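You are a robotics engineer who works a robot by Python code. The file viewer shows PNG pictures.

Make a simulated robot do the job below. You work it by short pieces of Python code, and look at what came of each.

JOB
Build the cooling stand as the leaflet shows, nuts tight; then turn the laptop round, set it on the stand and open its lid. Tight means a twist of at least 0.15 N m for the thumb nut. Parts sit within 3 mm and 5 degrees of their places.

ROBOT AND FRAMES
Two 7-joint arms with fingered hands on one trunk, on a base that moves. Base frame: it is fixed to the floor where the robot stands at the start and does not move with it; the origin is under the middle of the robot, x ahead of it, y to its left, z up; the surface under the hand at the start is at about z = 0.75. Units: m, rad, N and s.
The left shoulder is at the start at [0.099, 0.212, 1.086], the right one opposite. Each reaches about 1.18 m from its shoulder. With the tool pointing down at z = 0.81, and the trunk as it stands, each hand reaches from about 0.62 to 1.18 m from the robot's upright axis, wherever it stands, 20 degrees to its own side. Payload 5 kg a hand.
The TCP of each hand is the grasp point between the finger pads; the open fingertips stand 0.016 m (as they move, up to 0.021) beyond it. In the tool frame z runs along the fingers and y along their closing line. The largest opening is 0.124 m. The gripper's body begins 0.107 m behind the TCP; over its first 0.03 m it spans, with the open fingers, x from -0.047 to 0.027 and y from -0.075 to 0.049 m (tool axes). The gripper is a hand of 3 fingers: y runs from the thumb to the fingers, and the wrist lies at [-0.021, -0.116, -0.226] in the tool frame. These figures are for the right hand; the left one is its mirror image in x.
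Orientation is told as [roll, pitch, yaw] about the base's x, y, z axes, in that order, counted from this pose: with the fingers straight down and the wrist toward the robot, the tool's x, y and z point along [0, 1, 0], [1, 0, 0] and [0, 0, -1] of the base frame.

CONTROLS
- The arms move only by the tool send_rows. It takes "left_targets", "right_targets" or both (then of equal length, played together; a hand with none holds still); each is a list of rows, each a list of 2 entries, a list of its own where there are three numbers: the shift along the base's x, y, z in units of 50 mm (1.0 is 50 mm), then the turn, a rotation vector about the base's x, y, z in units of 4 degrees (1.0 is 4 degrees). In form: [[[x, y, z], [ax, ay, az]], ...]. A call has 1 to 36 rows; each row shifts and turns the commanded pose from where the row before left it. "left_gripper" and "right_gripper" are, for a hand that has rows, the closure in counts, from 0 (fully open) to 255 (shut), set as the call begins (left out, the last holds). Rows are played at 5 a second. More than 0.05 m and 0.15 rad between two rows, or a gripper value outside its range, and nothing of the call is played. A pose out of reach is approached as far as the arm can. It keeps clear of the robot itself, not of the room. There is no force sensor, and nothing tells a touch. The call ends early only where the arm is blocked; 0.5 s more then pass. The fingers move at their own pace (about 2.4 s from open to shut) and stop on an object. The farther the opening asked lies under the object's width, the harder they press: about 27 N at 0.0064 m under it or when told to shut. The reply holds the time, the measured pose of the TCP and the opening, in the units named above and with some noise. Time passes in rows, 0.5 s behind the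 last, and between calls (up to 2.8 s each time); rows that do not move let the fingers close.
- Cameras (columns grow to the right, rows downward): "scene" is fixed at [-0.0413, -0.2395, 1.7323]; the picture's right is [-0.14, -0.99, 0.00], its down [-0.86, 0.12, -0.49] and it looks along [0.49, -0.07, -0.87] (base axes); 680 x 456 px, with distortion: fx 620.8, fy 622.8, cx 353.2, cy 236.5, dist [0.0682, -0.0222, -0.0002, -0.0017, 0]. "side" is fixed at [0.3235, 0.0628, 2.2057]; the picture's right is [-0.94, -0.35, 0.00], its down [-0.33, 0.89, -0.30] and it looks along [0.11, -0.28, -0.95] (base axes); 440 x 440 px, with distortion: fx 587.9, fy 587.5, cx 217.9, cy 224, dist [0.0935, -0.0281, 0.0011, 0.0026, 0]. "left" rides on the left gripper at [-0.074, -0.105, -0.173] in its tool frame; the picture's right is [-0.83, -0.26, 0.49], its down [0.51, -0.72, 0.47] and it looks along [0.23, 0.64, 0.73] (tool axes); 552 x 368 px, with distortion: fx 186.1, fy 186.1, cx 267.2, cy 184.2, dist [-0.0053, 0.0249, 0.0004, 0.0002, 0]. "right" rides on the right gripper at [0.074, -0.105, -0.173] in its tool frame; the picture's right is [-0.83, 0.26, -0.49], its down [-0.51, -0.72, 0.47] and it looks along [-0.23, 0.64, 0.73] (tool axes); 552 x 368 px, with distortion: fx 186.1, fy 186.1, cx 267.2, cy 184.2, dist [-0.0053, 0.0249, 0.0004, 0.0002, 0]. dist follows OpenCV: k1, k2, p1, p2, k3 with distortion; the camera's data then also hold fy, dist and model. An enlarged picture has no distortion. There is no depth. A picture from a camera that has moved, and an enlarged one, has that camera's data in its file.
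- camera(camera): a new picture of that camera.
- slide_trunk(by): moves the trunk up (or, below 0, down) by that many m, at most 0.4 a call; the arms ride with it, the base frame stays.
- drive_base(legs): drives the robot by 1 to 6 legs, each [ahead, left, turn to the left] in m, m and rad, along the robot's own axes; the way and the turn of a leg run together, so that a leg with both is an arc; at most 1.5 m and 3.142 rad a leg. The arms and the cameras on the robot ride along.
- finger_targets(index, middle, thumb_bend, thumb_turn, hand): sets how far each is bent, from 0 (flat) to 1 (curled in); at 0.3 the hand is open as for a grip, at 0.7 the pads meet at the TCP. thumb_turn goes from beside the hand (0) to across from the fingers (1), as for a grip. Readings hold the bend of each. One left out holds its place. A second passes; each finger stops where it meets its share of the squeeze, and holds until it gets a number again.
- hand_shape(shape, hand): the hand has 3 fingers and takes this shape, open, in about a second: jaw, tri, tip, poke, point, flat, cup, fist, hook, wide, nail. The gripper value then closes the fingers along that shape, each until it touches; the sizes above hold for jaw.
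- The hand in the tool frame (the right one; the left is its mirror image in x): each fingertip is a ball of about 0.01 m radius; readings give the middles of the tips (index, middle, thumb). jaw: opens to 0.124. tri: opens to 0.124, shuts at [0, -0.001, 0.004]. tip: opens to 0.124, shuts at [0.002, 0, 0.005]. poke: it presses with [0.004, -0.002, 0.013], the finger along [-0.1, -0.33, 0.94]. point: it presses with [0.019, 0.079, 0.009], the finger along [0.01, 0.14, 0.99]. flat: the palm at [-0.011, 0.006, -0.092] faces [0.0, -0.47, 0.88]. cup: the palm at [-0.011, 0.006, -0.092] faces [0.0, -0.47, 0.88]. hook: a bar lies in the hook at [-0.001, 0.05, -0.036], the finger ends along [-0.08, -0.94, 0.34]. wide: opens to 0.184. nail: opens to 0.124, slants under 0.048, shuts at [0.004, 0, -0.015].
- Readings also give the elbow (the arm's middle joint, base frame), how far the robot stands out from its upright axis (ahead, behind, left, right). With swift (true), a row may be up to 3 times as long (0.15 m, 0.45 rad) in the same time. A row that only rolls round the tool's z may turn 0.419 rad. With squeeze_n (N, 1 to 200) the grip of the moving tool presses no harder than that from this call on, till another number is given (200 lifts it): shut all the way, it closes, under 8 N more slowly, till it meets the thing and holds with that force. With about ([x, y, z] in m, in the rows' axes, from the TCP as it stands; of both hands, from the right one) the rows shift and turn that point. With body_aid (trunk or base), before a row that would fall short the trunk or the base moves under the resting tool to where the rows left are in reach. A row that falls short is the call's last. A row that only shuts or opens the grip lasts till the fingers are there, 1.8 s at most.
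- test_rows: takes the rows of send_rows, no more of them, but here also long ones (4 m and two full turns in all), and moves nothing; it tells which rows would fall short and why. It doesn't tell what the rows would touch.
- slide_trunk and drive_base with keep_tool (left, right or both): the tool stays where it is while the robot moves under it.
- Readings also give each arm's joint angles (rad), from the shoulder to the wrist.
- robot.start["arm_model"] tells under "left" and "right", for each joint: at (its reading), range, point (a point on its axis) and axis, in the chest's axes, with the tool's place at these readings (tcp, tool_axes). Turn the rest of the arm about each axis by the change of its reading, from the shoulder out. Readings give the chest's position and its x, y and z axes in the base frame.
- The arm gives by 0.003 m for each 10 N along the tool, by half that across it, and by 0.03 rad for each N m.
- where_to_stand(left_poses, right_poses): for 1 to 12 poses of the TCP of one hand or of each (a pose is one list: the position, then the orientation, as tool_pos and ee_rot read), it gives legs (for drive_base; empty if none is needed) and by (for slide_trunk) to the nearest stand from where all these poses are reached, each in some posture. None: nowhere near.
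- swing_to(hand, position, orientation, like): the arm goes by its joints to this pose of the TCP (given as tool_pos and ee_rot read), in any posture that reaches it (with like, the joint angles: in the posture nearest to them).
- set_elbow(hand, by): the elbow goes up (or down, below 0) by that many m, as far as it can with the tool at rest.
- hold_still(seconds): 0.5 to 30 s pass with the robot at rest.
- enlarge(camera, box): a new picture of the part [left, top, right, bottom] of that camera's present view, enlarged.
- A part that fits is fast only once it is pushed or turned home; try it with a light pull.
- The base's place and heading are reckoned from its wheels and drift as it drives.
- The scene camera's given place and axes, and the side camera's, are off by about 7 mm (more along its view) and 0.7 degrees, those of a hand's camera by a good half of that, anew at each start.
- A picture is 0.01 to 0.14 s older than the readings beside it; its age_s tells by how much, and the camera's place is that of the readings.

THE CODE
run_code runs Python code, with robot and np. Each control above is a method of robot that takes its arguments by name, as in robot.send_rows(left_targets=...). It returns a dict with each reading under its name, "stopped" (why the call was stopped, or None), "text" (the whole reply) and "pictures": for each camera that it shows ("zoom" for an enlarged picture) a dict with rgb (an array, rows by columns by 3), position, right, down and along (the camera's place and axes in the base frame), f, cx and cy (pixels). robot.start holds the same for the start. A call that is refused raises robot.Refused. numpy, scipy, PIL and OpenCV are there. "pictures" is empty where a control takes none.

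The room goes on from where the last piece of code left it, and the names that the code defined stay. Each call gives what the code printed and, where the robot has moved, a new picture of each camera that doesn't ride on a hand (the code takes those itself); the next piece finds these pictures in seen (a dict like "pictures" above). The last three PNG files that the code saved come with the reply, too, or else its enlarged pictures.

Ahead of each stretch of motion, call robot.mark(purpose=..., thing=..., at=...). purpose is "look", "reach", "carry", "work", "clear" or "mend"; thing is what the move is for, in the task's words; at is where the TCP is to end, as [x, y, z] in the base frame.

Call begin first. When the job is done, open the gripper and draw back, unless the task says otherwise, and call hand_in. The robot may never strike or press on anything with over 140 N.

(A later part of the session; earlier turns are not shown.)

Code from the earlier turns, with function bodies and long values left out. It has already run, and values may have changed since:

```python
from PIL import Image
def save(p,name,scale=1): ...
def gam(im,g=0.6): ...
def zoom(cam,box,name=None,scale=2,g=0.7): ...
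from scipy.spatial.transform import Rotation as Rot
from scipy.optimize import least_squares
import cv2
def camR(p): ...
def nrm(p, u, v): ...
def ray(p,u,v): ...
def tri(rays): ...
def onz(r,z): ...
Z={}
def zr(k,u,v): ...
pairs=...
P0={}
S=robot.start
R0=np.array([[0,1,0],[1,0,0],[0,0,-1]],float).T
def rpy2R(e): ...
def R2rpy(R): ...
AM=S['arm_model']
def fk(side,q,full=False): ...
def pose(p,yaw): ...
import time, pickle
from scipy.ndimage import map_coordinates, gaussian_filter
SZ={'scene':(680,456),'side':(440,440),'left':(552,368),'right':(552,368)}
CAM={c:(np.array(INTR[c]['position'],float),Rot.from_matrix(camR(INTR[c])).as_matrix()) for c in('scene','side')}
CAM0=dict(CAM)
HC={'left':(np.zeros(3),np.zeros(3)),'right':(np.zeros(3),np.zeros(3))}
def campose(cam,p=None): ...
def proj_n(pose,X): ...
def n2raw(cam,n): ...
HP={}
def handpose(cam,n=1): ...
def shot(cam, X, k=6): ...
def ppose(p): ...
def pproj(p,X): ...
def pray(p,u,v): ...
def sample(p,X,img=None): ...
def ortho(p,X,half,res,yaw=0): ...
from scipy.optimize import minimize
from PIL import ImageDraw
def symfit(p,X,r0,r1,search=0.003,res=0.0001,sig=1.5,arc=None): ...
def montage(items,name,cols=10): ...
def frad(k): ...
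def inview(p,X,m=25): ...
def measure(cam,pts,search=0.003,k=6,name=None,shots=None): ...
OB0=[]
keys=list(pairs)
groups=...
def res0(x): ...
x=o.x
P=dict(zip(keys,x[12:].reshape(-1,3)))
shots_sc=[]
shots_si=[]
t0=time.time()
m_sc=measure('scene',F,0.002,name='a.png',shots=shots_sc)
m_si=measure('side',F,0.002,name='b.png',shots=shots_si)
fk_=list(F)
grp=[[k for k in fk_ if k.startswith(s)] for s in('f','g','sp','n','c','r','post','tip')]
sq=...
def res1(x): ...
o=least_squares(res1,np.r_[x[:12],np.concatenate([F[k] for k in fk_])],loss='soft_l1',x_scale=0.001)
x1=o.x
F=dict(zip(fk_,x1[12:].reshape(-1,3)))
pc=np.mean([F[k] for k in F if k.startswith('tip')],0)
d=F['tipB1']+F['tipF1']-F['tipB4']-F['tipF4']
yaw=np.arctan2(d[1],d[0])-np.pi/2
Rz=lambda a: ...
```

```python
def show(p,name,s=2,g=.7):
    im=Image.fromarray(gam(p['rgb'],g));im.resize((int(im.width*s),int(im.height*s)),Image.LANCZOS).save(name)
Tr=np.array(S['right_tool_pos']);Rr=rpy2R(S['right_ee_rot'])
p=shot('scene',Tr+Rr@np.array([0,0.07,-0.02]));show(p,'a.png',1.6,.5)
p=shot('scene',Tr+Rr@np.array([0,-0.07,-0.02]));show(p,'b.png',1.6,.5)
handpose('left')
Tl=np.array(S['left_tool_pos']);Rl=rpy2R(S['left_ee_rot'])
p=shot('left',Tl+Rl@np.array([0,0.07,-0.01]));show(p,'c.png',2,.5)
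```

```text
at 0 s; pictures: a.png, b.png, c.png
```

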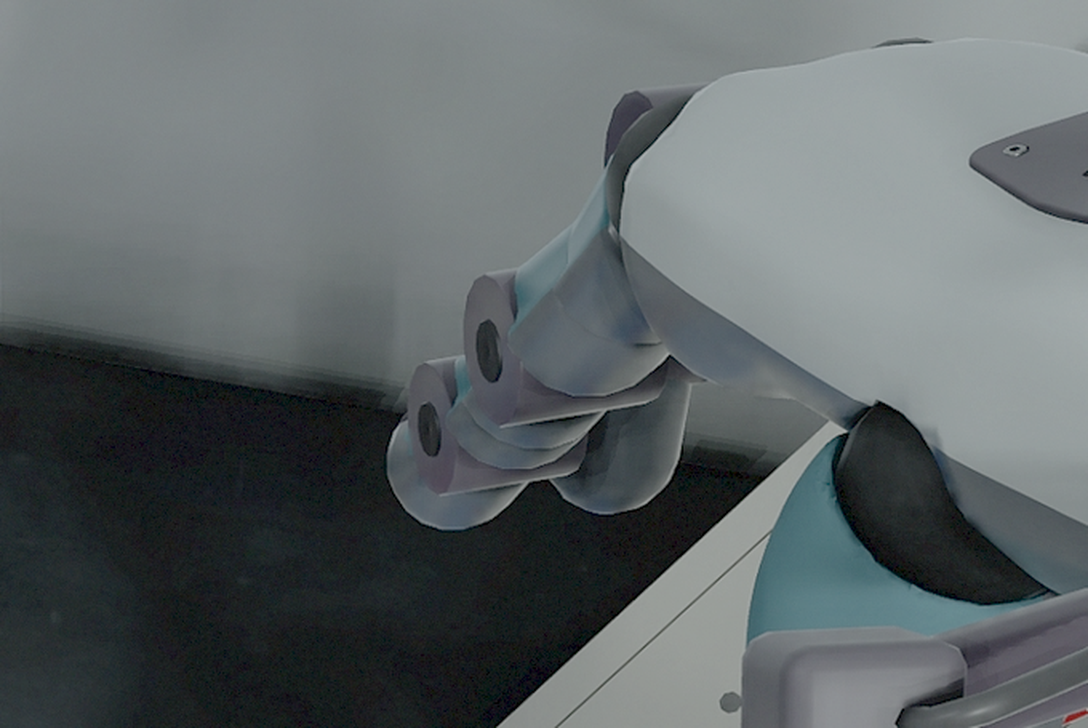

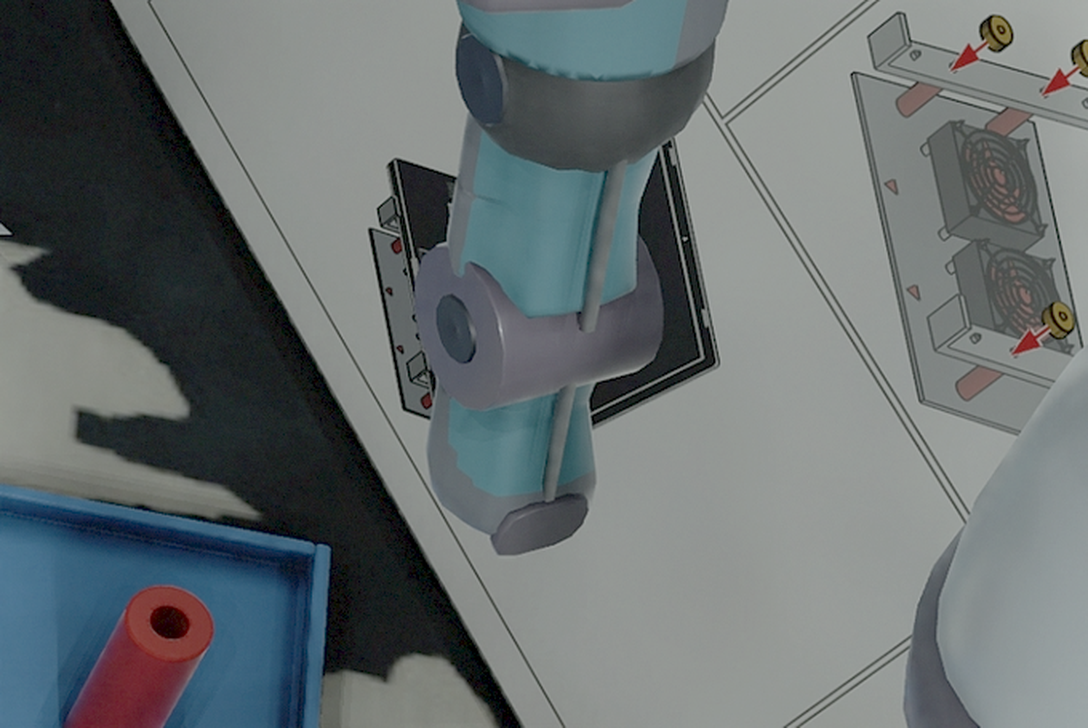

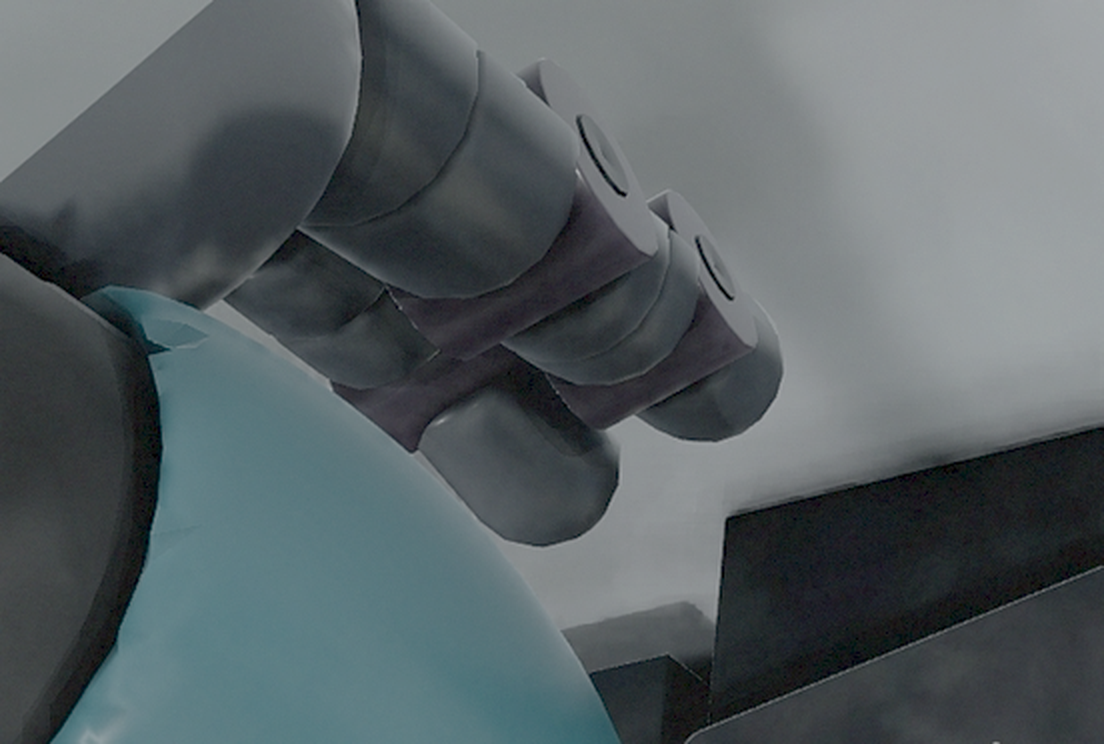

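```python
# work frame W: origin under plate centre, x to the back of the plate, y left
o_=pc*[1,1,0]
toW0=lambda X:(np.asarray(X)-o_)@Rz(yaw)
F={k:toW0(v) for k,v in F.items()}
PW={k:toW0(v) for k,v in P.items()}
for c in CAM: CAM[c]=(toW0(CAM[c][0]),Rz(-yaw)@CAM[c][1])
TW=dict(R=Rz(-yaw),t=-Rz(-yaw)@o_)   # X_W = R X_robot + t
def r2w(X): return np.asarray(X)@TW['R'].T+TW['t']
def w2r(X): return (np.asarray(X)-TW['t'])@TW['R']
def campose(cam,p=None):
    if cam in CAM: return CAM[cam]
    if 'Wpose' in p: return p['Wpose']
    o=np.array(p['position'],float);R=Rot.from_matrix(camR(p)).as_matrix()
    dt,dr=HC[cam]; return r2w(o+R@dt),TW['R']@R@Rot.from_rotvec(dr).as_matrix()
def pnp(m,pose0,Fd=None,prior=(0.01,0.02),sig=0.0003):
    Fd=Fd or F
    ks=list(m);X=np.array([Fd[k] for k in ks]);n=np.array([m[k]['n'] for k in ks])
    def mk(x): return pose0[0]+x[:3],Rot.from_rotvec(x[3:]).as_matrix()@pose0[1]
    def f(x): return np.r_[((proj_n(mk(x),X)-n)/sig).ravel(),x[:3]/prior[0],x[3:]/prior[1]]
    o=least_squares(f,np.zeros(6),loss='cauchy',x_scale=0.001)
    e=np.linalg.norm(o.fun[:-6].reshape(-1,2),axis=1)*sig*np.linalg.norm(X-pose0[0],axis=1)*1000
    return mk(o.x),o.x,dict(zip(ks,np.round(e,2)))
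handpose('right');sh=[]
m=measure('right',{k:F[k] for k in F if k[0]=='n' or k[0]=='r' or k[:2]=='sp' or k[0]=='g'},0.012,k=4,name='a.png',shots=sh)
po,dx,e=pnp(m,campose('right',HP['right']));print(dx,e)
HP['right']['Wpose']=po
for q in sh:q['hp']=dict(HP['right'])
m=measure('right',{k:F[k] for k in F if k[0] in 'nrgf' or k[:2]=='sp' or k[:4]=='post'},0.0015,k=6,name='b.png')
po,dx,e=pnp(m,po);print(dx,e)
```

```text
[-0.0003 -0.0043 -0.003  -0.0083  0.0061  0.0014] {'g1a': np.float64(0.13), 'g1b': np.float64(28.92), 'g1c': np.float64(0.12), 'g1d': np.float64(0.17), 'g2a': np.float64(0.1), 'g2b': np.float64(0.14), 'g2c': np.float64(0.14), 'g2d': np.float64(0.16), 'sp1': np.float64(0.05), 'sp2': np.float64(0.02), 'sp3': np.float64(0.09), 'sp4': np.float64(0.1), 'n1': np.float64(0.12), 'n2': np.float64(0.13), 'n3': np.float64(0.18), 'n4': np.float64(0.1), 'r1hB': np.float64(0.18), 'r1hF': np.float64(0.02), 'r2hB': np.float64(0.25), 'r2hF': np.float64(0.23)}
[ 0.0001 -0.0001  0.0001  0.0004  0.0004 -0.    ] {'f1a': np.float64(0.16), 'f1b': np.float64(0.02), 'f1c': np.float64(0.09), 'f1d': np.float64(0.16), 'f2a': np.float64(0.06), 'f2b': np.float64(0.04), 'f2c': np.float64(0.09), 'f2d': np.float64(0.05), 'g1a': np.float64(0.07), 'g1b': np.float64(0.05), 'g1c': np.float64(0.12), 'g1d': np.float64(0.12), 'g2a': np.float64(0.13), 'g2b': np.float64(0.11), 'g2c': np.float64(0.19), 'g2d': np.float64(0.15), 'sp1': np.float64(0.03), 'sp2': np.float64(0.06), 'sp3': np.float64(0.06), 'sp4': np.float64(0.13), 'n1': np.float64(0.16), 'n2': np.float64(0.12), 'n3': np.float64(0.14), 'n4': np.float64(0.09), 'r1hB': np.float64(0.06), 'r1hF': np.float64(0.12), 'r2hB': np.float64(0.09), 'r2hF': np.float64(0.37), 'postBR': np.float64(0.03)}
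at 0 s; pictures: a.png, b.png
```

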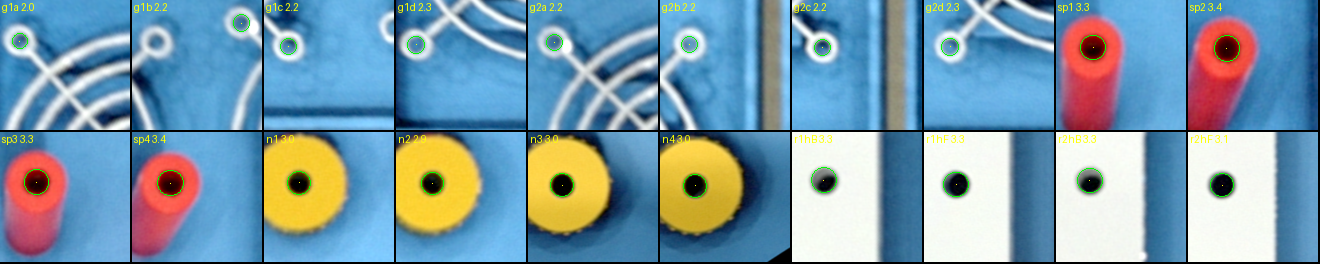

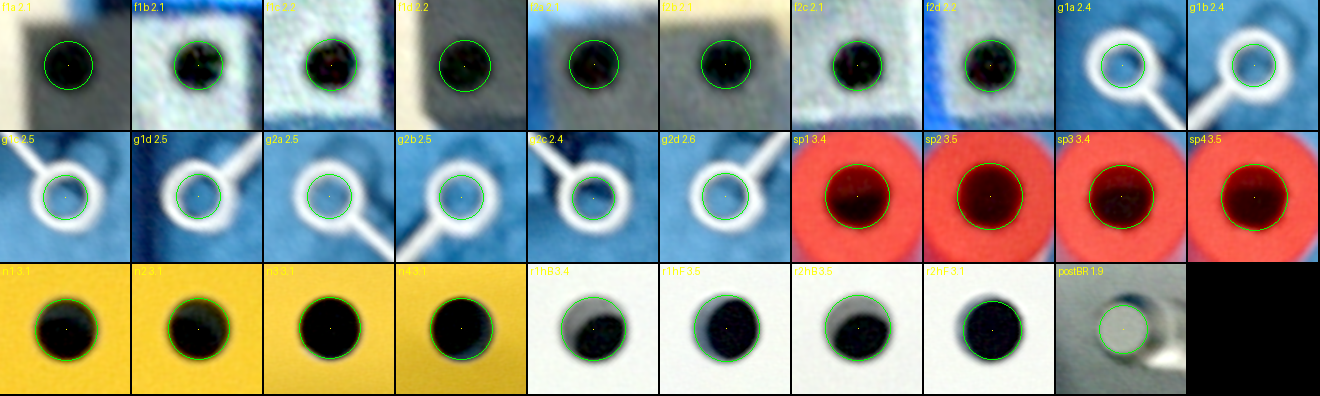

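```python
HP['right']['Wpose']=po
CAL=[dict(side='right',epoch=0,hp=dict(HP['right']),m=m,st=S)]
handpose('left');sh=[]
ml=measure('left',{k:F[k] for k in F if k[0] in 'fg' or k[:4]=='post'},0.010,k=4,shots=sh)
pl,dx,e=pnp(ml,campose('left',HP['left']));print(dx,e)
HP['left']['Wpose']=pl
ml=measure('left',{k:F[k] for k in F if k[0] in 'fg' or k[:4]=='post'},0.002,k=6,name='a.png')
pl,dx,e=pnp(ml,pl);print(dx,e);HP['left']['Wpose']=pl
CAL.append(dict(side='left',epoch=0,hp=dict(HP['left']),m=ml,st=S))
def grid(p,X,half,res,name,step=0.05,g=.55,z=None):
    im,G=ortho(p,np.array(X,float),half,res)
    I=Image.fromarray(gam(np.clip(im,0,255),g));d=ImageDraw.Draw(I);n=im.shape[0]//2
    for a in np.arange(np.ceil((X[0]-half)/step)*step,X[0]+half,step):
        y=n-(a-X[0])/res;d.line([0,y,12,y],fill=(0,255,0));d.text((14,y-5),'%.0f'%(a*1000),fill=(0,255,0))
        for b in np.arange(np.ceil((X[1]-half)/step)*step,X[1]+half,step):
            x=n-(b-X[1])/res;d.line([x-2,y,x+2,y],fill=(0,255,0));d.line([x,y-2,x,y+2],fill=(0,255,0))
    for b in np.arange(np.ceil((X[1]-half)/step)*step,X[1]+half,step):
        x=n-(b-X[1])/res;d.text((x-8,2),'%.0f'%(b*1000),fill=(0,255,0))
    I.save(name)
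p=shot('scene',[0.2,0.2,0.75],1.3);grid(p,[0.2,0.2,0.7474],0.42,0.0008,'b.png')
p=shot('scene',[0.33,0.23,0.77],2.5);grid(p,[0.33,0.23,0.772],0.24,0.0005,'c.png')
```

```text
[ 0.     -0.0014 -0.0031  0.0015 -0.0074  0.0016] {'f1a': np.float64(0.03), 'f1b': np.float64(0.05), 'f1d': np.float64(0.05), 'f2a': np.float64(0.05), 'g1a': np.float64(0.3), 'g1d': np.float64(0.03)}
[-0.0003  0.0001 -0.     -0.0001 -0.0008  0.0002] {'f1a': np.float64(0.12), 'f1b': np.float64(0.03), 'f1d': np.float64(0.06), 'f2a': np.float64(0.02), 'g1a': np.float64(0.19), 'g1d': np.float64(0.03)}
at 0 s; pictures: a.png, b.png, c.png
```

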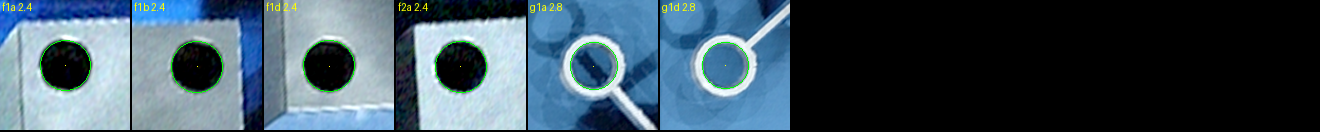

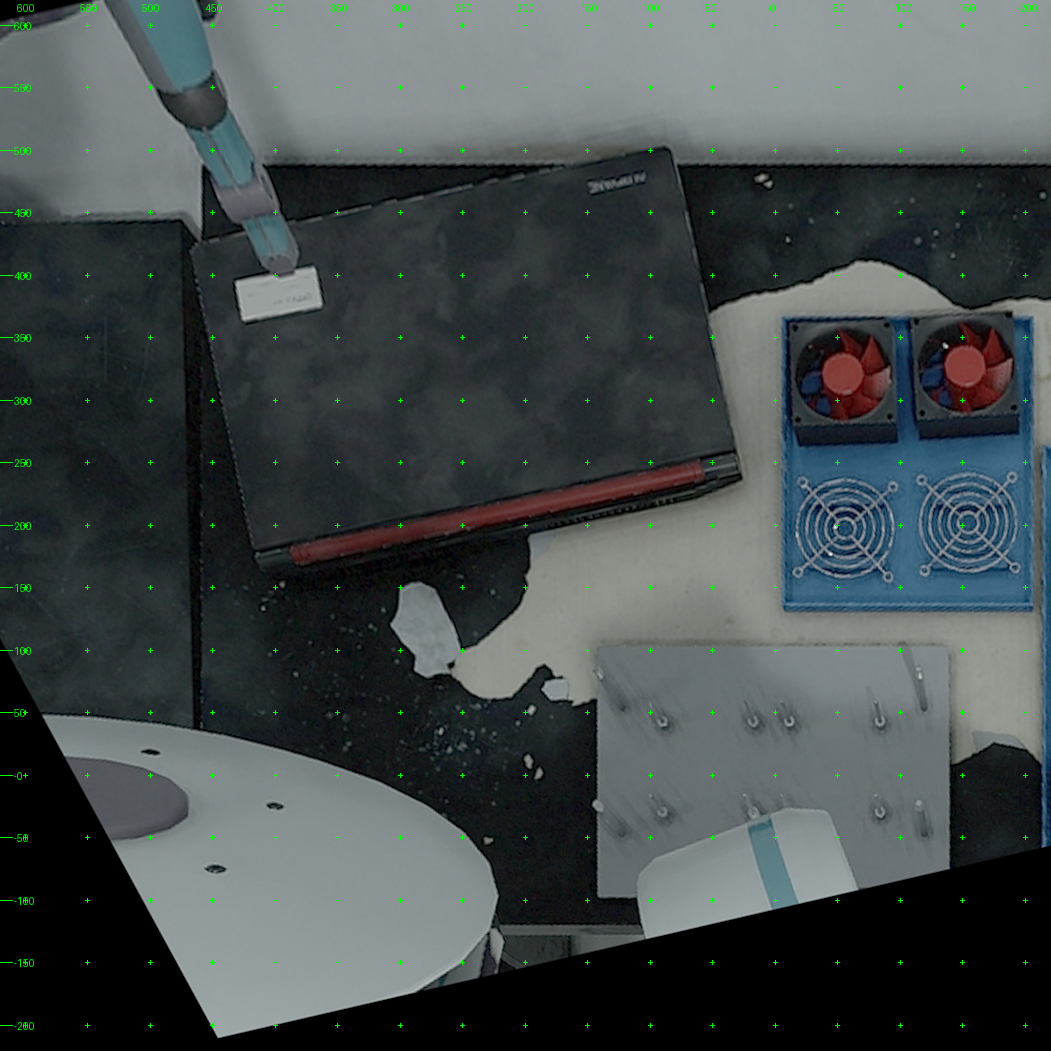

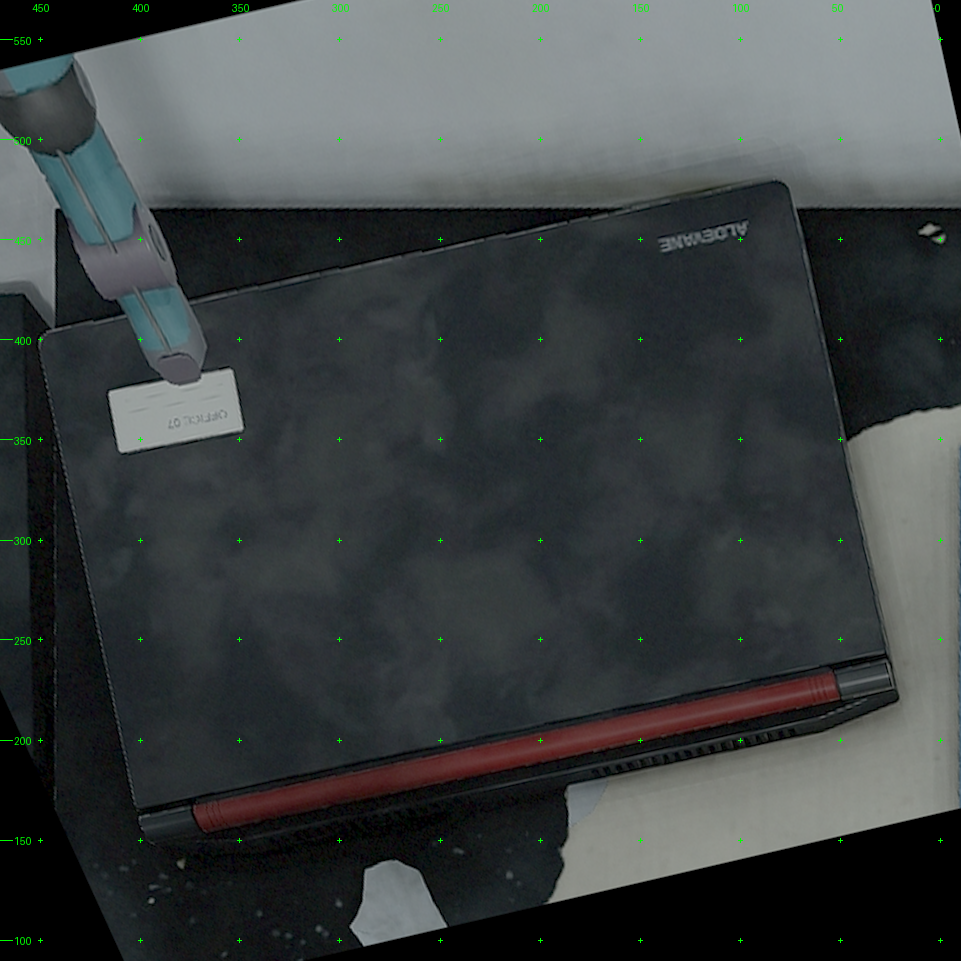

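```python
ST=dict(S)
def upd(r):
    global ST
    if 'right_tool_pos' in r: ST={k:v for k,v in r.items() if k!='pictures'}
    HP.clear()
    return r
fanc=w2r(np.mean([F['f1'+c] for c in 'abcd'],0))
robot.mark(purpose='reach',thing='fan',at=[float(v) for v in fanc])
r=upd(robot.slide_trunk(by=0.2));print(r['text'])
```

```text
time_s: 3.0
left_tool_pos: [0.6915, -0.0662, 1.2681]
left_ee_rot: [0.0, 0.002, -0.001]
left_grip_width: 0.1238
left_shape: jaw
left_bend: [0.3, 0.3, 0.3, 0.97]
left_fingertips: [[-0.0089, 0.0715, 0.0035], [0.0158, 0.072, 0.0042], [-0.0003, -0.0725, 0.002]]
left_joint angles: [1.855, 0.293, -0.96, 1.848, 0.897, -2.009, 1.168]
left_elbow: [0.5267, 0.3216, 1.2467]
right_tool_pos: [0.4093, -0.601, 1.2479]
right_ee_rot: [0.002, 0.004, 0.0]
right_grip_width: 0.1238
right_shape: jaw
right_bend: [0.3, 0.3, 0.3, 0.97]
right_fingertips: [[0.0093, 0.0705, 0.004], [-0.0163, 0.0721, 0.0046], [0.0005, -0.0717, 0.0026]]
right_joint angles: [0.284, 1.115, 1.063, 2.131, 1.415, -1.944, 0.168]
right_elbow: [0.0569, -0.6553, 1.1014]
trunk travel left (down, up): [-0.475, 0.088]
robot x, y, heading: [-0.0018, -0.0018, -0.003]
stands out: [0.787, 0.26, 0.406, 0.739]
chest position: [0.0427, -0.0004, 1.2908]
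chest axes: [[0.9197, 0.0001, -0.3927], [-0.0001, 1.0, 0.0002], [0.3927, -0.0001, 0.9197]]
at 3 s; pictures: scene, side
```

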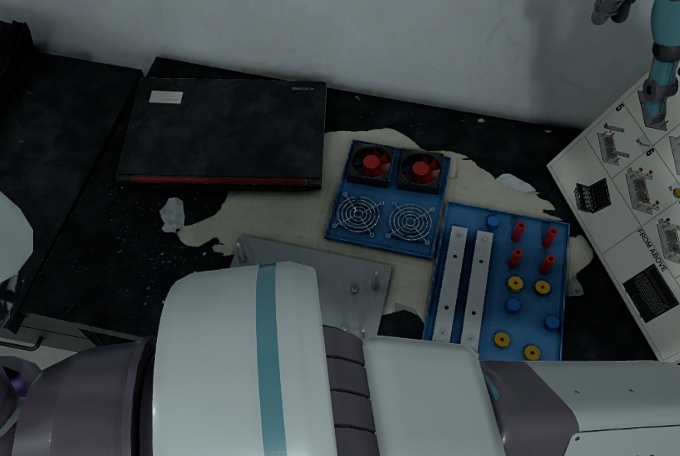

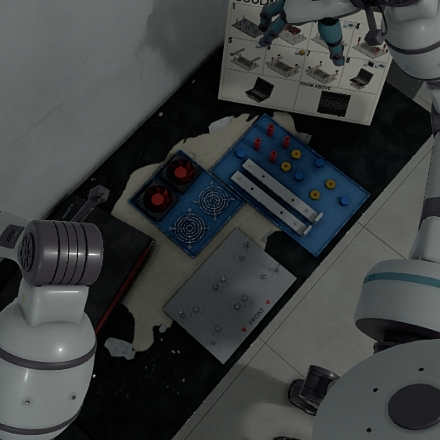

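```python
p=zoom('side',[328,22,402,96],'a.png',2.3)
p=zoom('side',[218,52,292,126],'b.png',2.3)
p=zoom('side',[298,56,372,130],'c.png',2.3)
```

```text
at 3 s; pictures: a.png, b.png, c.png
```

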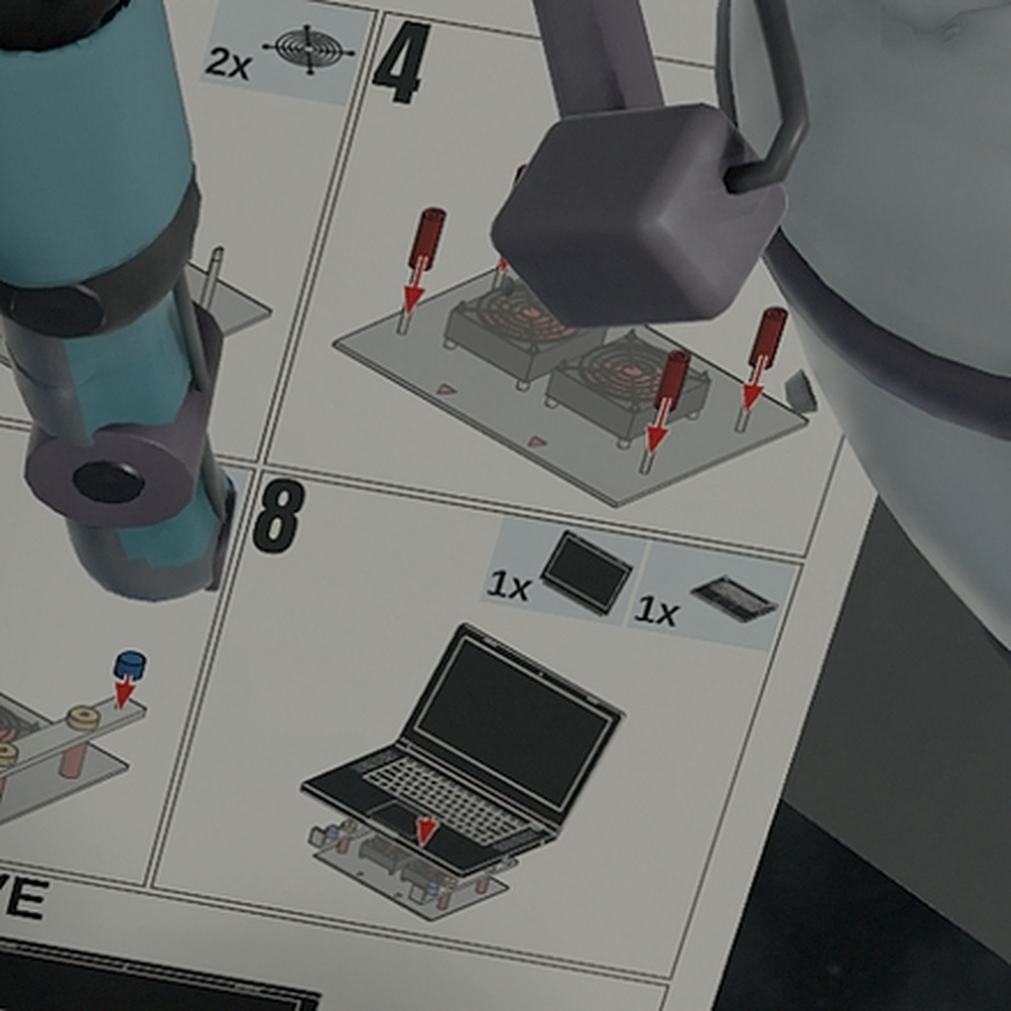

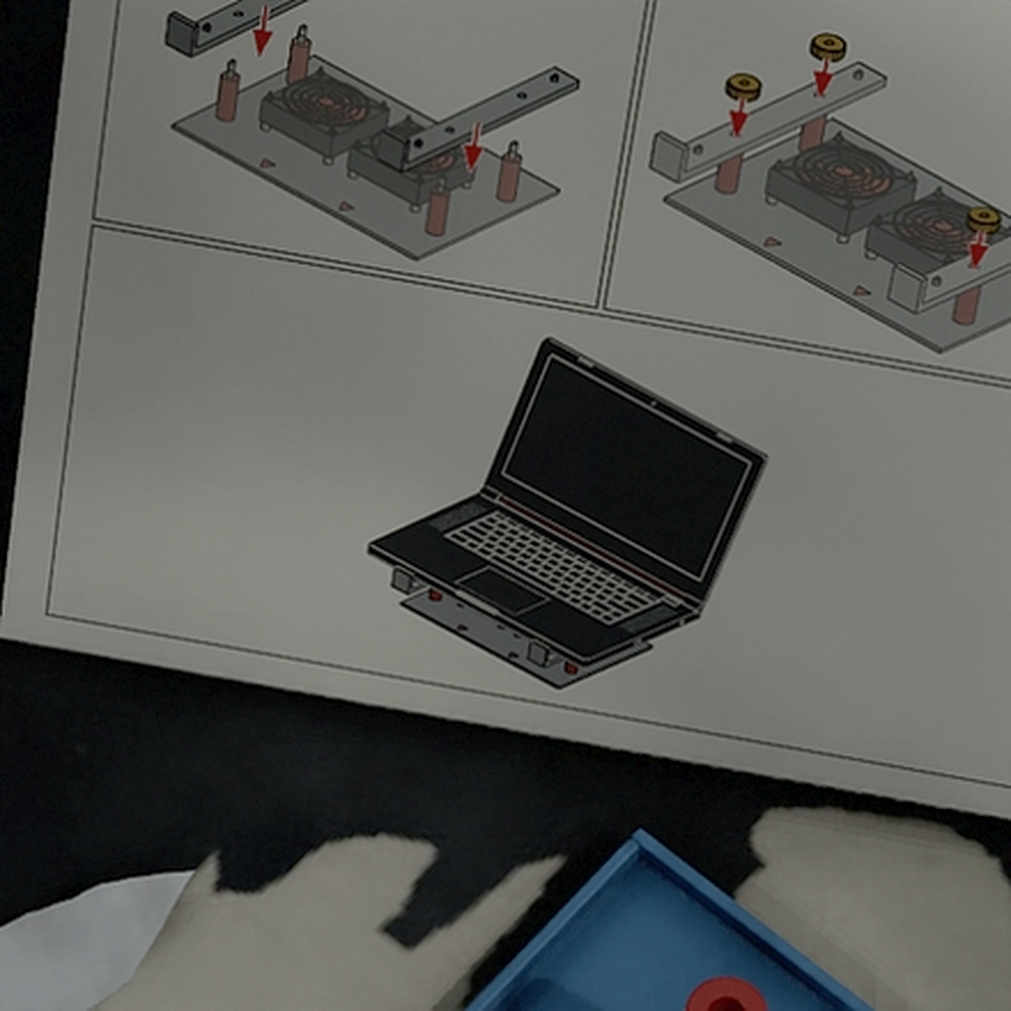

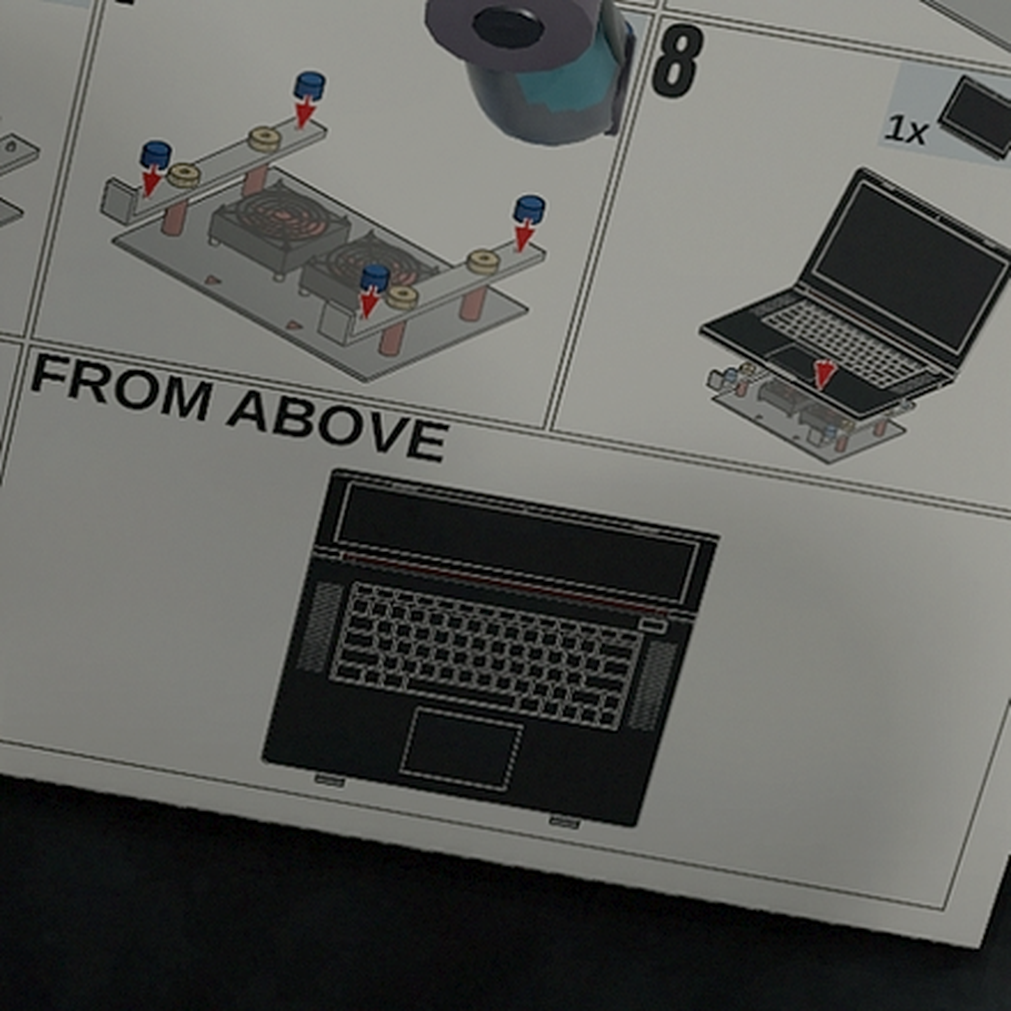

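```python
p=zoom('side',[258,30,332,104],'a.png',2.3)
p=zoom('scene',[566,150,680,226],'b.png',2,.6)
p=zoom('scene',[590,254,680,330],'c.png',2,.6)
```

```text
at 3 s; pictures: a.png, b.png, c.png
```

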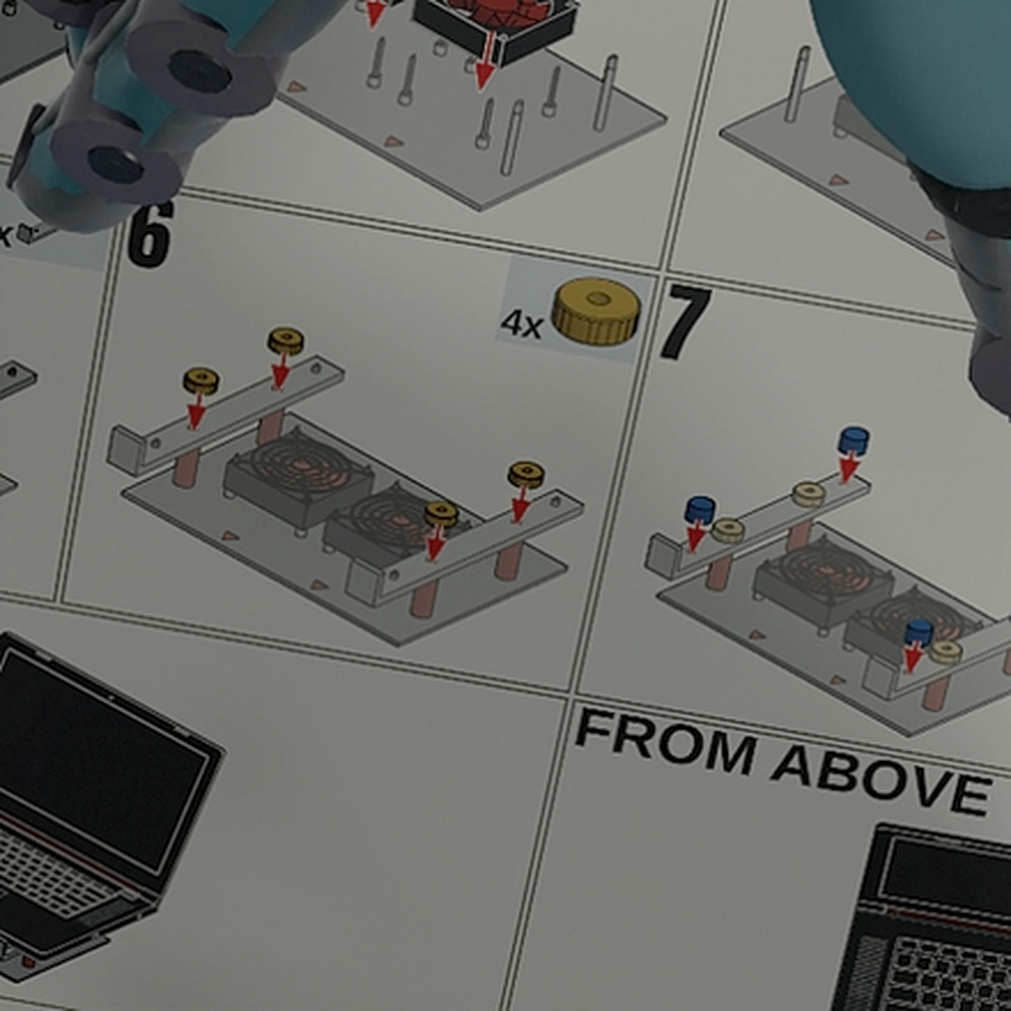

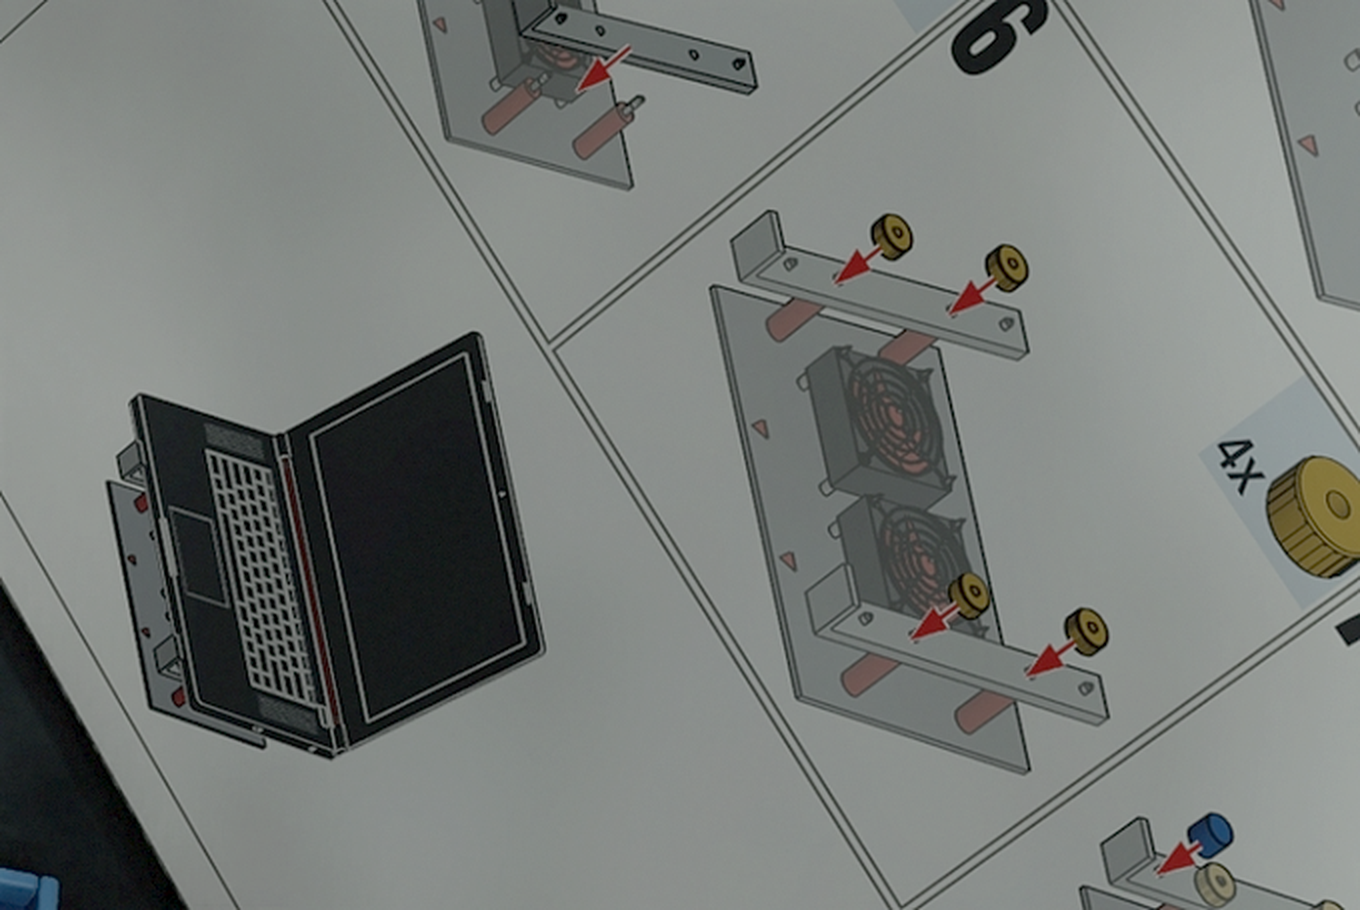

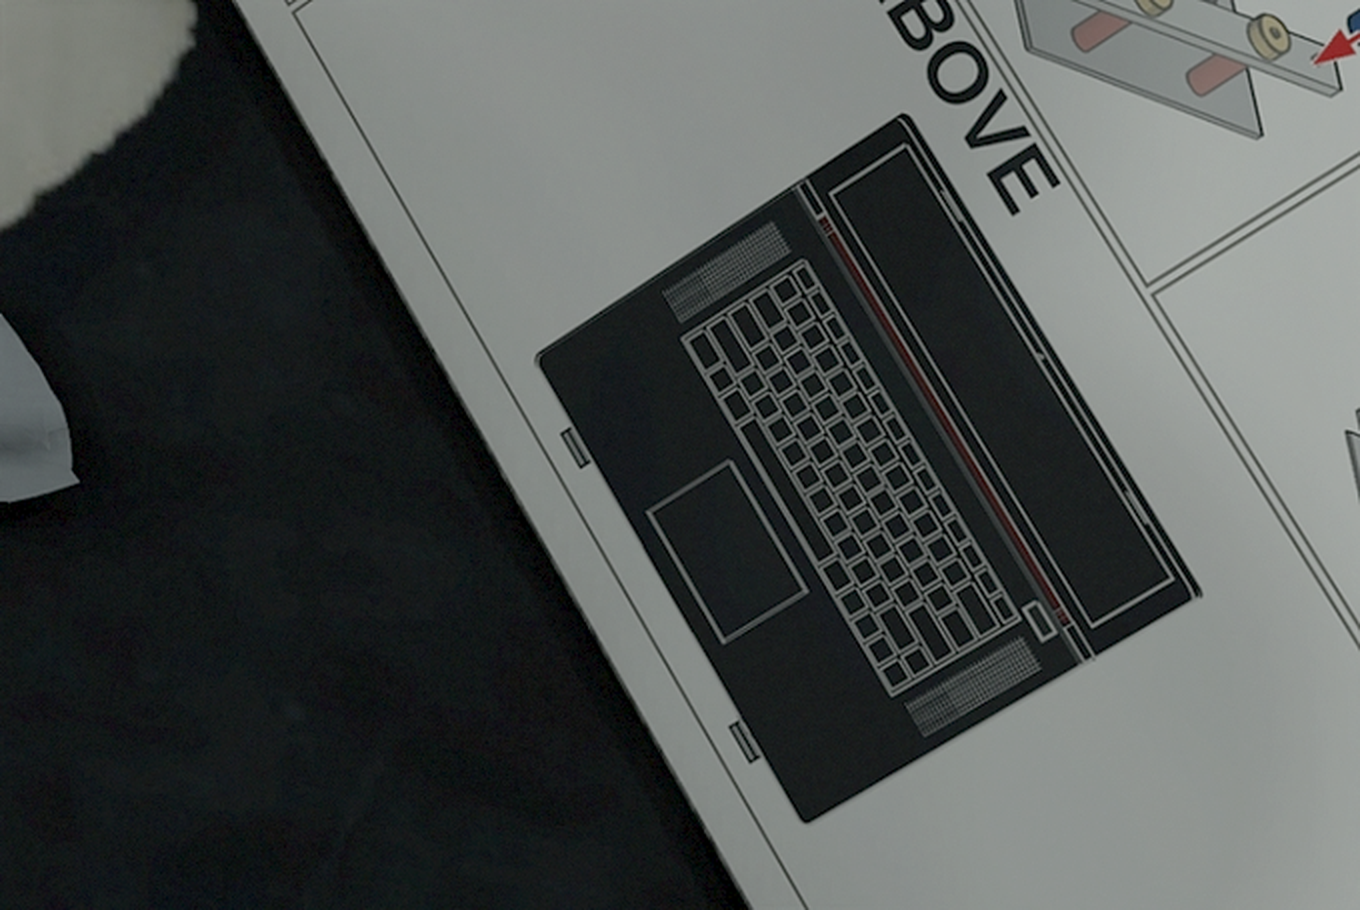

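```python
def locate(cam,keys,s1=0.006,k=6,name=None,first=True):
    handpose(cam);pts={q:F[q] for q in keys}
    po=campose(cam,HP[cam])
    if first:
        m=measure(cam,pts,s1,k=4);po,dx,e=pnp(m,po);HP[cam]['Wpose']=po
    m=measure(cam,pts,0.0015,k=k,name=name);po,dx,e=pnp(m,po)
    bad=[q for q in e if e[q]>0.5]
    m={q:v for q,v in m.items() if q not in bad}
    po,dx,e=pnp(m,po);HP[cam]['Wpose']=po
    print('locate',cam,len(m),'rms %.2f'%np.sqrt(np.mean(np.square(list(e.values())))),'bad',bad)
    return m,po
m,po=locate('right',[k for k in F if k[0] in 'nrgf' or k[:2]=='sp' or k[:4]=='post'],0.012)
CAL.append(dict(side='right',epoch=0,hp=dict(HP['right']),m=m,st=dict(ST)))
LIM={s:np.array(AM[s]['range']) for s in AM}
def ik(side,Tc,Rc,q0,iters=60,qn=None,margin=0.03):
    q=np.array(q0,float);lo=LIM[side][:,0]+margin;hi=LIM[side][:,1]-margin
    for it in range(iters):
        T,R,pts,axs=fk(side,q,True)
        e=np.r_[Tc-T,0.3*Rot.from_matrix(Rc@R.T).as_rotvec()]
        if np.linalg.norm(e)<2e-4 and it>3: break
        J=np.vstack([np.cross(axs,T-pts).T,0.3*axs.T])
        w=np.ones(7)
        for rep in range(3):
            Jw=J*w;Ji=Jw.T@np.linalg.inv(Jw@Jw.T+1e-5*np.eye(6));dq=w*(Ji@e)
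            if it<iters-15:
                mid=(lo+hi)/2;g=-((q-mid)/(hi-lo)*2)**5*0.3
                dq=dq+w*((np.eye(7)-Ji@Jw)@g)
            hit=((q+dq>hi)|(q+dq<lo))&(w>0)
            if not hit.any(): break
            w[hit&((q>=hi-1e-6)|(q<=lo+1e-6))]=0
        dq*=min(1,0.25/np.abs(dq).max());q=np.clip(q+dq,lo,hi)
    T,R=fk(side,q);e=np.r_[Tc-T,0.3*Rot.from_matrix(Rc@R.T).as_rotvec()]
    return q,np.linalg.norm(e)
Cl=np.array(ST['chest position']);CRl=np.array(ST['chest axes']).T
def ikW(side,stand,X,R,q0,C=None):
    c,cr=C or (Cl,CRl)
    Rb=Rz(stand[2]);cw=Rb@c+[stand[0],stand[1],0];Rw=Rb@cr
    return ik(side,Rw.T@(np.array(X)-cw),Rw.T@R,q0)
def down(y): return Rz(y)@R0
qr=np.array(ST['right_joint angles'])
print(r2w([0,0,0]),CAM['scene'][0],CAM['side'][0])
for stand in[(-0.55,0.03,0),(-0.60,0.03,0),(-0.65,0.03,0),(-0.60,0.10,0),(-0.59,0.0,np.radians(20.9))]:
    print(stand)
    q1,e=ikW('right',stand,[0.1,-0.15,0.9],down(0),qr)
    for n,X in dict(f2=[0.307,-0.153,0.772],f1=[0.30,-0.058,0.772],sp2=[.208,-.402,.79],c4=[-.063,-.378,.765]).items():
        q,e=ikW('right',stand,X,down(0),q1);print('  ',n,q.round(2),round(e,4))
    for n in['BL','BR','FL','FR']:
        X=F['post'+n]*[1,1,0]+[0,0,.815];q0,e=ikW('right',stand,X,down(0),q1);rg=[]
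        for sg in(1,-1):
            q=q0;a=0
            while abs(a)<270:
                q_,e=ikW('right',stand,X,down(np.radians(a+sg*10)),q)
                if e>1e-3 or np.abs(q_-q).max()>0.7:break
                q=q_;a+=sg*10
            rg.append(a)
        print('  ',n,q0.round(2),rg)
```

```text
locate right 30 rms 0.15 bad ['postBL']
[-0.4499  0.0545  0.    ] [-0.4093 -0.1843  1.7341] [-0.1637  0.2288  2.2039]
(-0.55, 0.03, 0)
   f2 [ 1.12  0.52 -0.8   1.45  0.45 -1.14  0.66] 0.0
   f1 [ 1.14  0.41 -0.86  1.44  0.35 -1.21  0.76] 0.0
   sp2 [ 0.89  0.97 -0.63  1.63  0.76 -0.97  0.48] 0.0
   c4 [ 0.21  1.45 -0.5   2.21  0.33 -0.75  1.21] 0.0
   BL [ 0.99  0.3  -1.07  1.99  0.09 -1.69  1.1 ] [250, -60]
   BR [ 0.82  0.77 -0.81  2.18  0.31 -1.44  0.99] [240, -90]
   FL [ 0.88  0.32 -1.14  2.18 -0.02 -1.82  1.16] [270, -60]
   FR [ 0.68  0.85 -0.83  2.39  0.21 -1.5   1.08] [270, -90]
(-0.6, 0.03, 0)
   f2 [ 1.2   0.46 -0.82  1.27  0.48 -1.08  0.59] 0.0
   f1 [ 1.22  0.34 -0.87  1.27  0.39 -1.14  0.7 ] 0.0001
   sp2 [ 1.    0.88 -0.66  1.49  0.77 -0.97  0.4 ] 0.0
   c4 [ 0.37  1.33 -0.54  2.12  0.47 -0.81  1.01] 0.0
   BL [ 1.05  0.29 -1.05  1.88  0.14 -1.63  1.08] [240, -60]
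   BR [ 0.9   0.73 -0.82  2.07  0.35 -1.41  0.94] [230, -100]
   FL [ 0.95  0.32 -1.11  2.09  0.05 -1.75  1.14] [260, -60]
   FR [ 0.76  0.82 -0.83  2.29  0.27 -1.47  1.05] [250, -80]
(-0.65, 0.03, 0)
   f2 [ 1.29  0.38 -0.83  1.06  0.52 -1.01  0.51] 0.0
   f1 [ 1.3   0.27 -0.88  1.06  0.43 -1.06  0.63] 0.0
   sp2 [ 1.1   0.8  -0.7   1.32  0.79 -0.96  0.32] 0.0
   c4 [ 0.52  1.24 -0.58  2.03  0.56 -0.85  0.88] 0.0001
   BL [ 1.11  0.27 -1.04  1.76  0.18 -1.56  1.04] [230, -60]
   BR [ 0.97  0.69 -0.83  1.95  0.39 -1.37  0.89] [220, -100]
   FL [ 1.01  0.31 -1.09  1.99  0.11 -1.69  1.12] [250, -60]
   FR [ 0.84  0.78 -0.84  2.18  0.32 -1.44  1.  ] [240, -90]
(-0.6, 0.1, 0)
   f2 [ 1.17  0.52 -0.74  1.26  0.54 -1.05  0.48] 0.0001
   f1 [ 1.18  0.42 -0.79  1.29  0.43 -1.12  0.6 ] 0.0
   sp2 [ 0.97  0.91 -0.58  1.39  0.88 -0.93  0.24] 0.0
   c4 [ 0.19  1.43 -0.38  2.03  0.56 -0.63  0.97] 0.0
   BL [ 0.98  0.4  -0.96  1.96  0.17 -1.59  1.01] [240, -70]
   BR [ 0.81  0.83 -0.7   2.07  0.42 -1.32  0.86] [220, -100]
   FL [ 0.87  0.44 -1.01  2.17  0.08 -1.71  1.08] [260, -60]
   FR [ 0.64  0.94 -0.67  2.29  0.35 -1.34  0.98] [240, -90]
(-0.59, 0.0, np.float64(0.36477381366681483))
   f2 [ 0.83  0.78 -0.43  1.55  0.45 -1.16  0.72] 0.0
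   f1 [ 0.92  0.67 -0.52  1.55  0.35 -1.24  0.8 ] 0.0
   sp2 [ 0.15  1.22  0.01  1.71  0.79 -0.83  0.68] 0.0
   c4 [-0.62  0.84  0.54  2.25  0.46 -0.86  0.78] 0.0001
   BL [ 0.83  0.51 -0.75  2.06  0.08 -1.73  1.14] [260, -60]
   BR [ 0.4   0.95 -0.34  2.25  0.31 -1.43  1.1 ] [250, -80]
   FL [ 0.72  0.49 -0.82  2.24 -0.04 -1.85  1.2 ] [270, -60]
   FR [ 0.21  0.97 -0.33  2.45  0.19 -1.48  1.21] [270, -90]
at 3 s; pictures: 140_zoom.png, 141_zoom.png, 142_zoom.png
```

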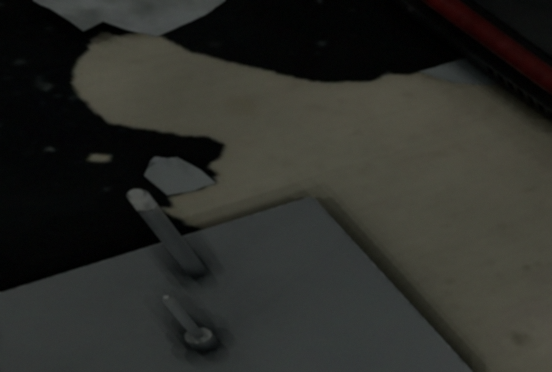

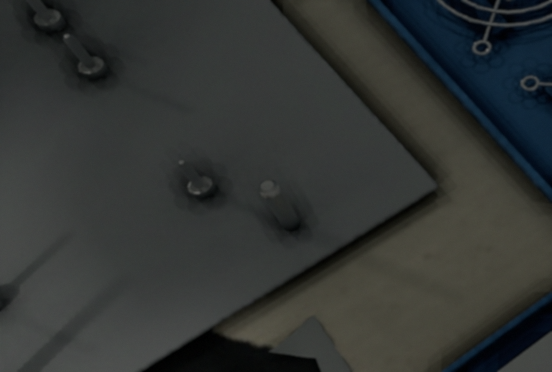

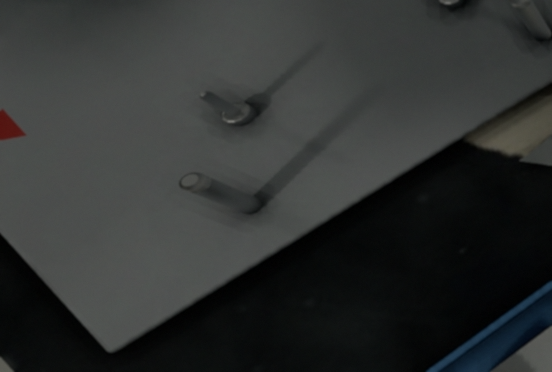

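```python
robot.mark(purpose='reach',thing='fan',at=[float(v) for v in fanc])
r=upd(robot.drive_base(legs=[[-0.165,0.03,float(yaw+0.003)]]));print(r['text'])
b=ST['robot x, y, heading'];print(r2w([b[0],b[1],0]),np.degrees(b[2]-yaw))
```

```text
time_s: 5.2
left_tool_pos: [0.47, -0.2419, 1.268]
left_ee_rot: [0.001, 0.003, -0.355]
left_grip_width: 0.1238
left_shape: jaw
left_bend: [0.3, 0.3, 0.3, 0.97]
left_fingertips: [[-0.0089, 0.0715, 0.0035], [0.0158, 0.072, 0.0042], [-0.0003, -0.0725, 0.002]]
left_joint angles: [1.857, 0.293, -0.96, 1.848, 0.895, -2.009, 1.168]
left_elbow: [0.4487, 0.1772, 1.2503]
right_tool_pos: [0.0186, -0.6465, 1.2473]
right_ee_rot: [0.001, 0.001, -0.357]
right_grip_width: 0.1239
right_shape: jaw
right_bend: [0.3, 0.3, 0.3, 0.97]
right_fingertips: [[0.0093, 0.0705, 0.004], [-0.0163, 0.0721, 0.0046], [0.0005, -0.0717, 0.0026]]
right_joint angles: [0.284, 1.115, 1.063, 2.133, 1.415, -1.943, 0.168]
right_elbow: [-0.3335, -0.5747, 1.0997]
trunk travel left (down, up): [-0.474, 0.09]
robot x, y, heading: [-0.1576, 0.0604, -0.354]
stands out: [0.787, 0.26, 0.406, 0.739]
chest position: [-0.1159, 0.0447, 1.2919]
chest axes: [[0.8622, -0.3202, -0.3925], [0.3481, 0.9374, 0.0001], [0.3679, -0.1367, 0.9198]]
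[-0.6186  0.0548  0.    ] 0.6001212541215123
at 5 s; pictures: scene, side
```

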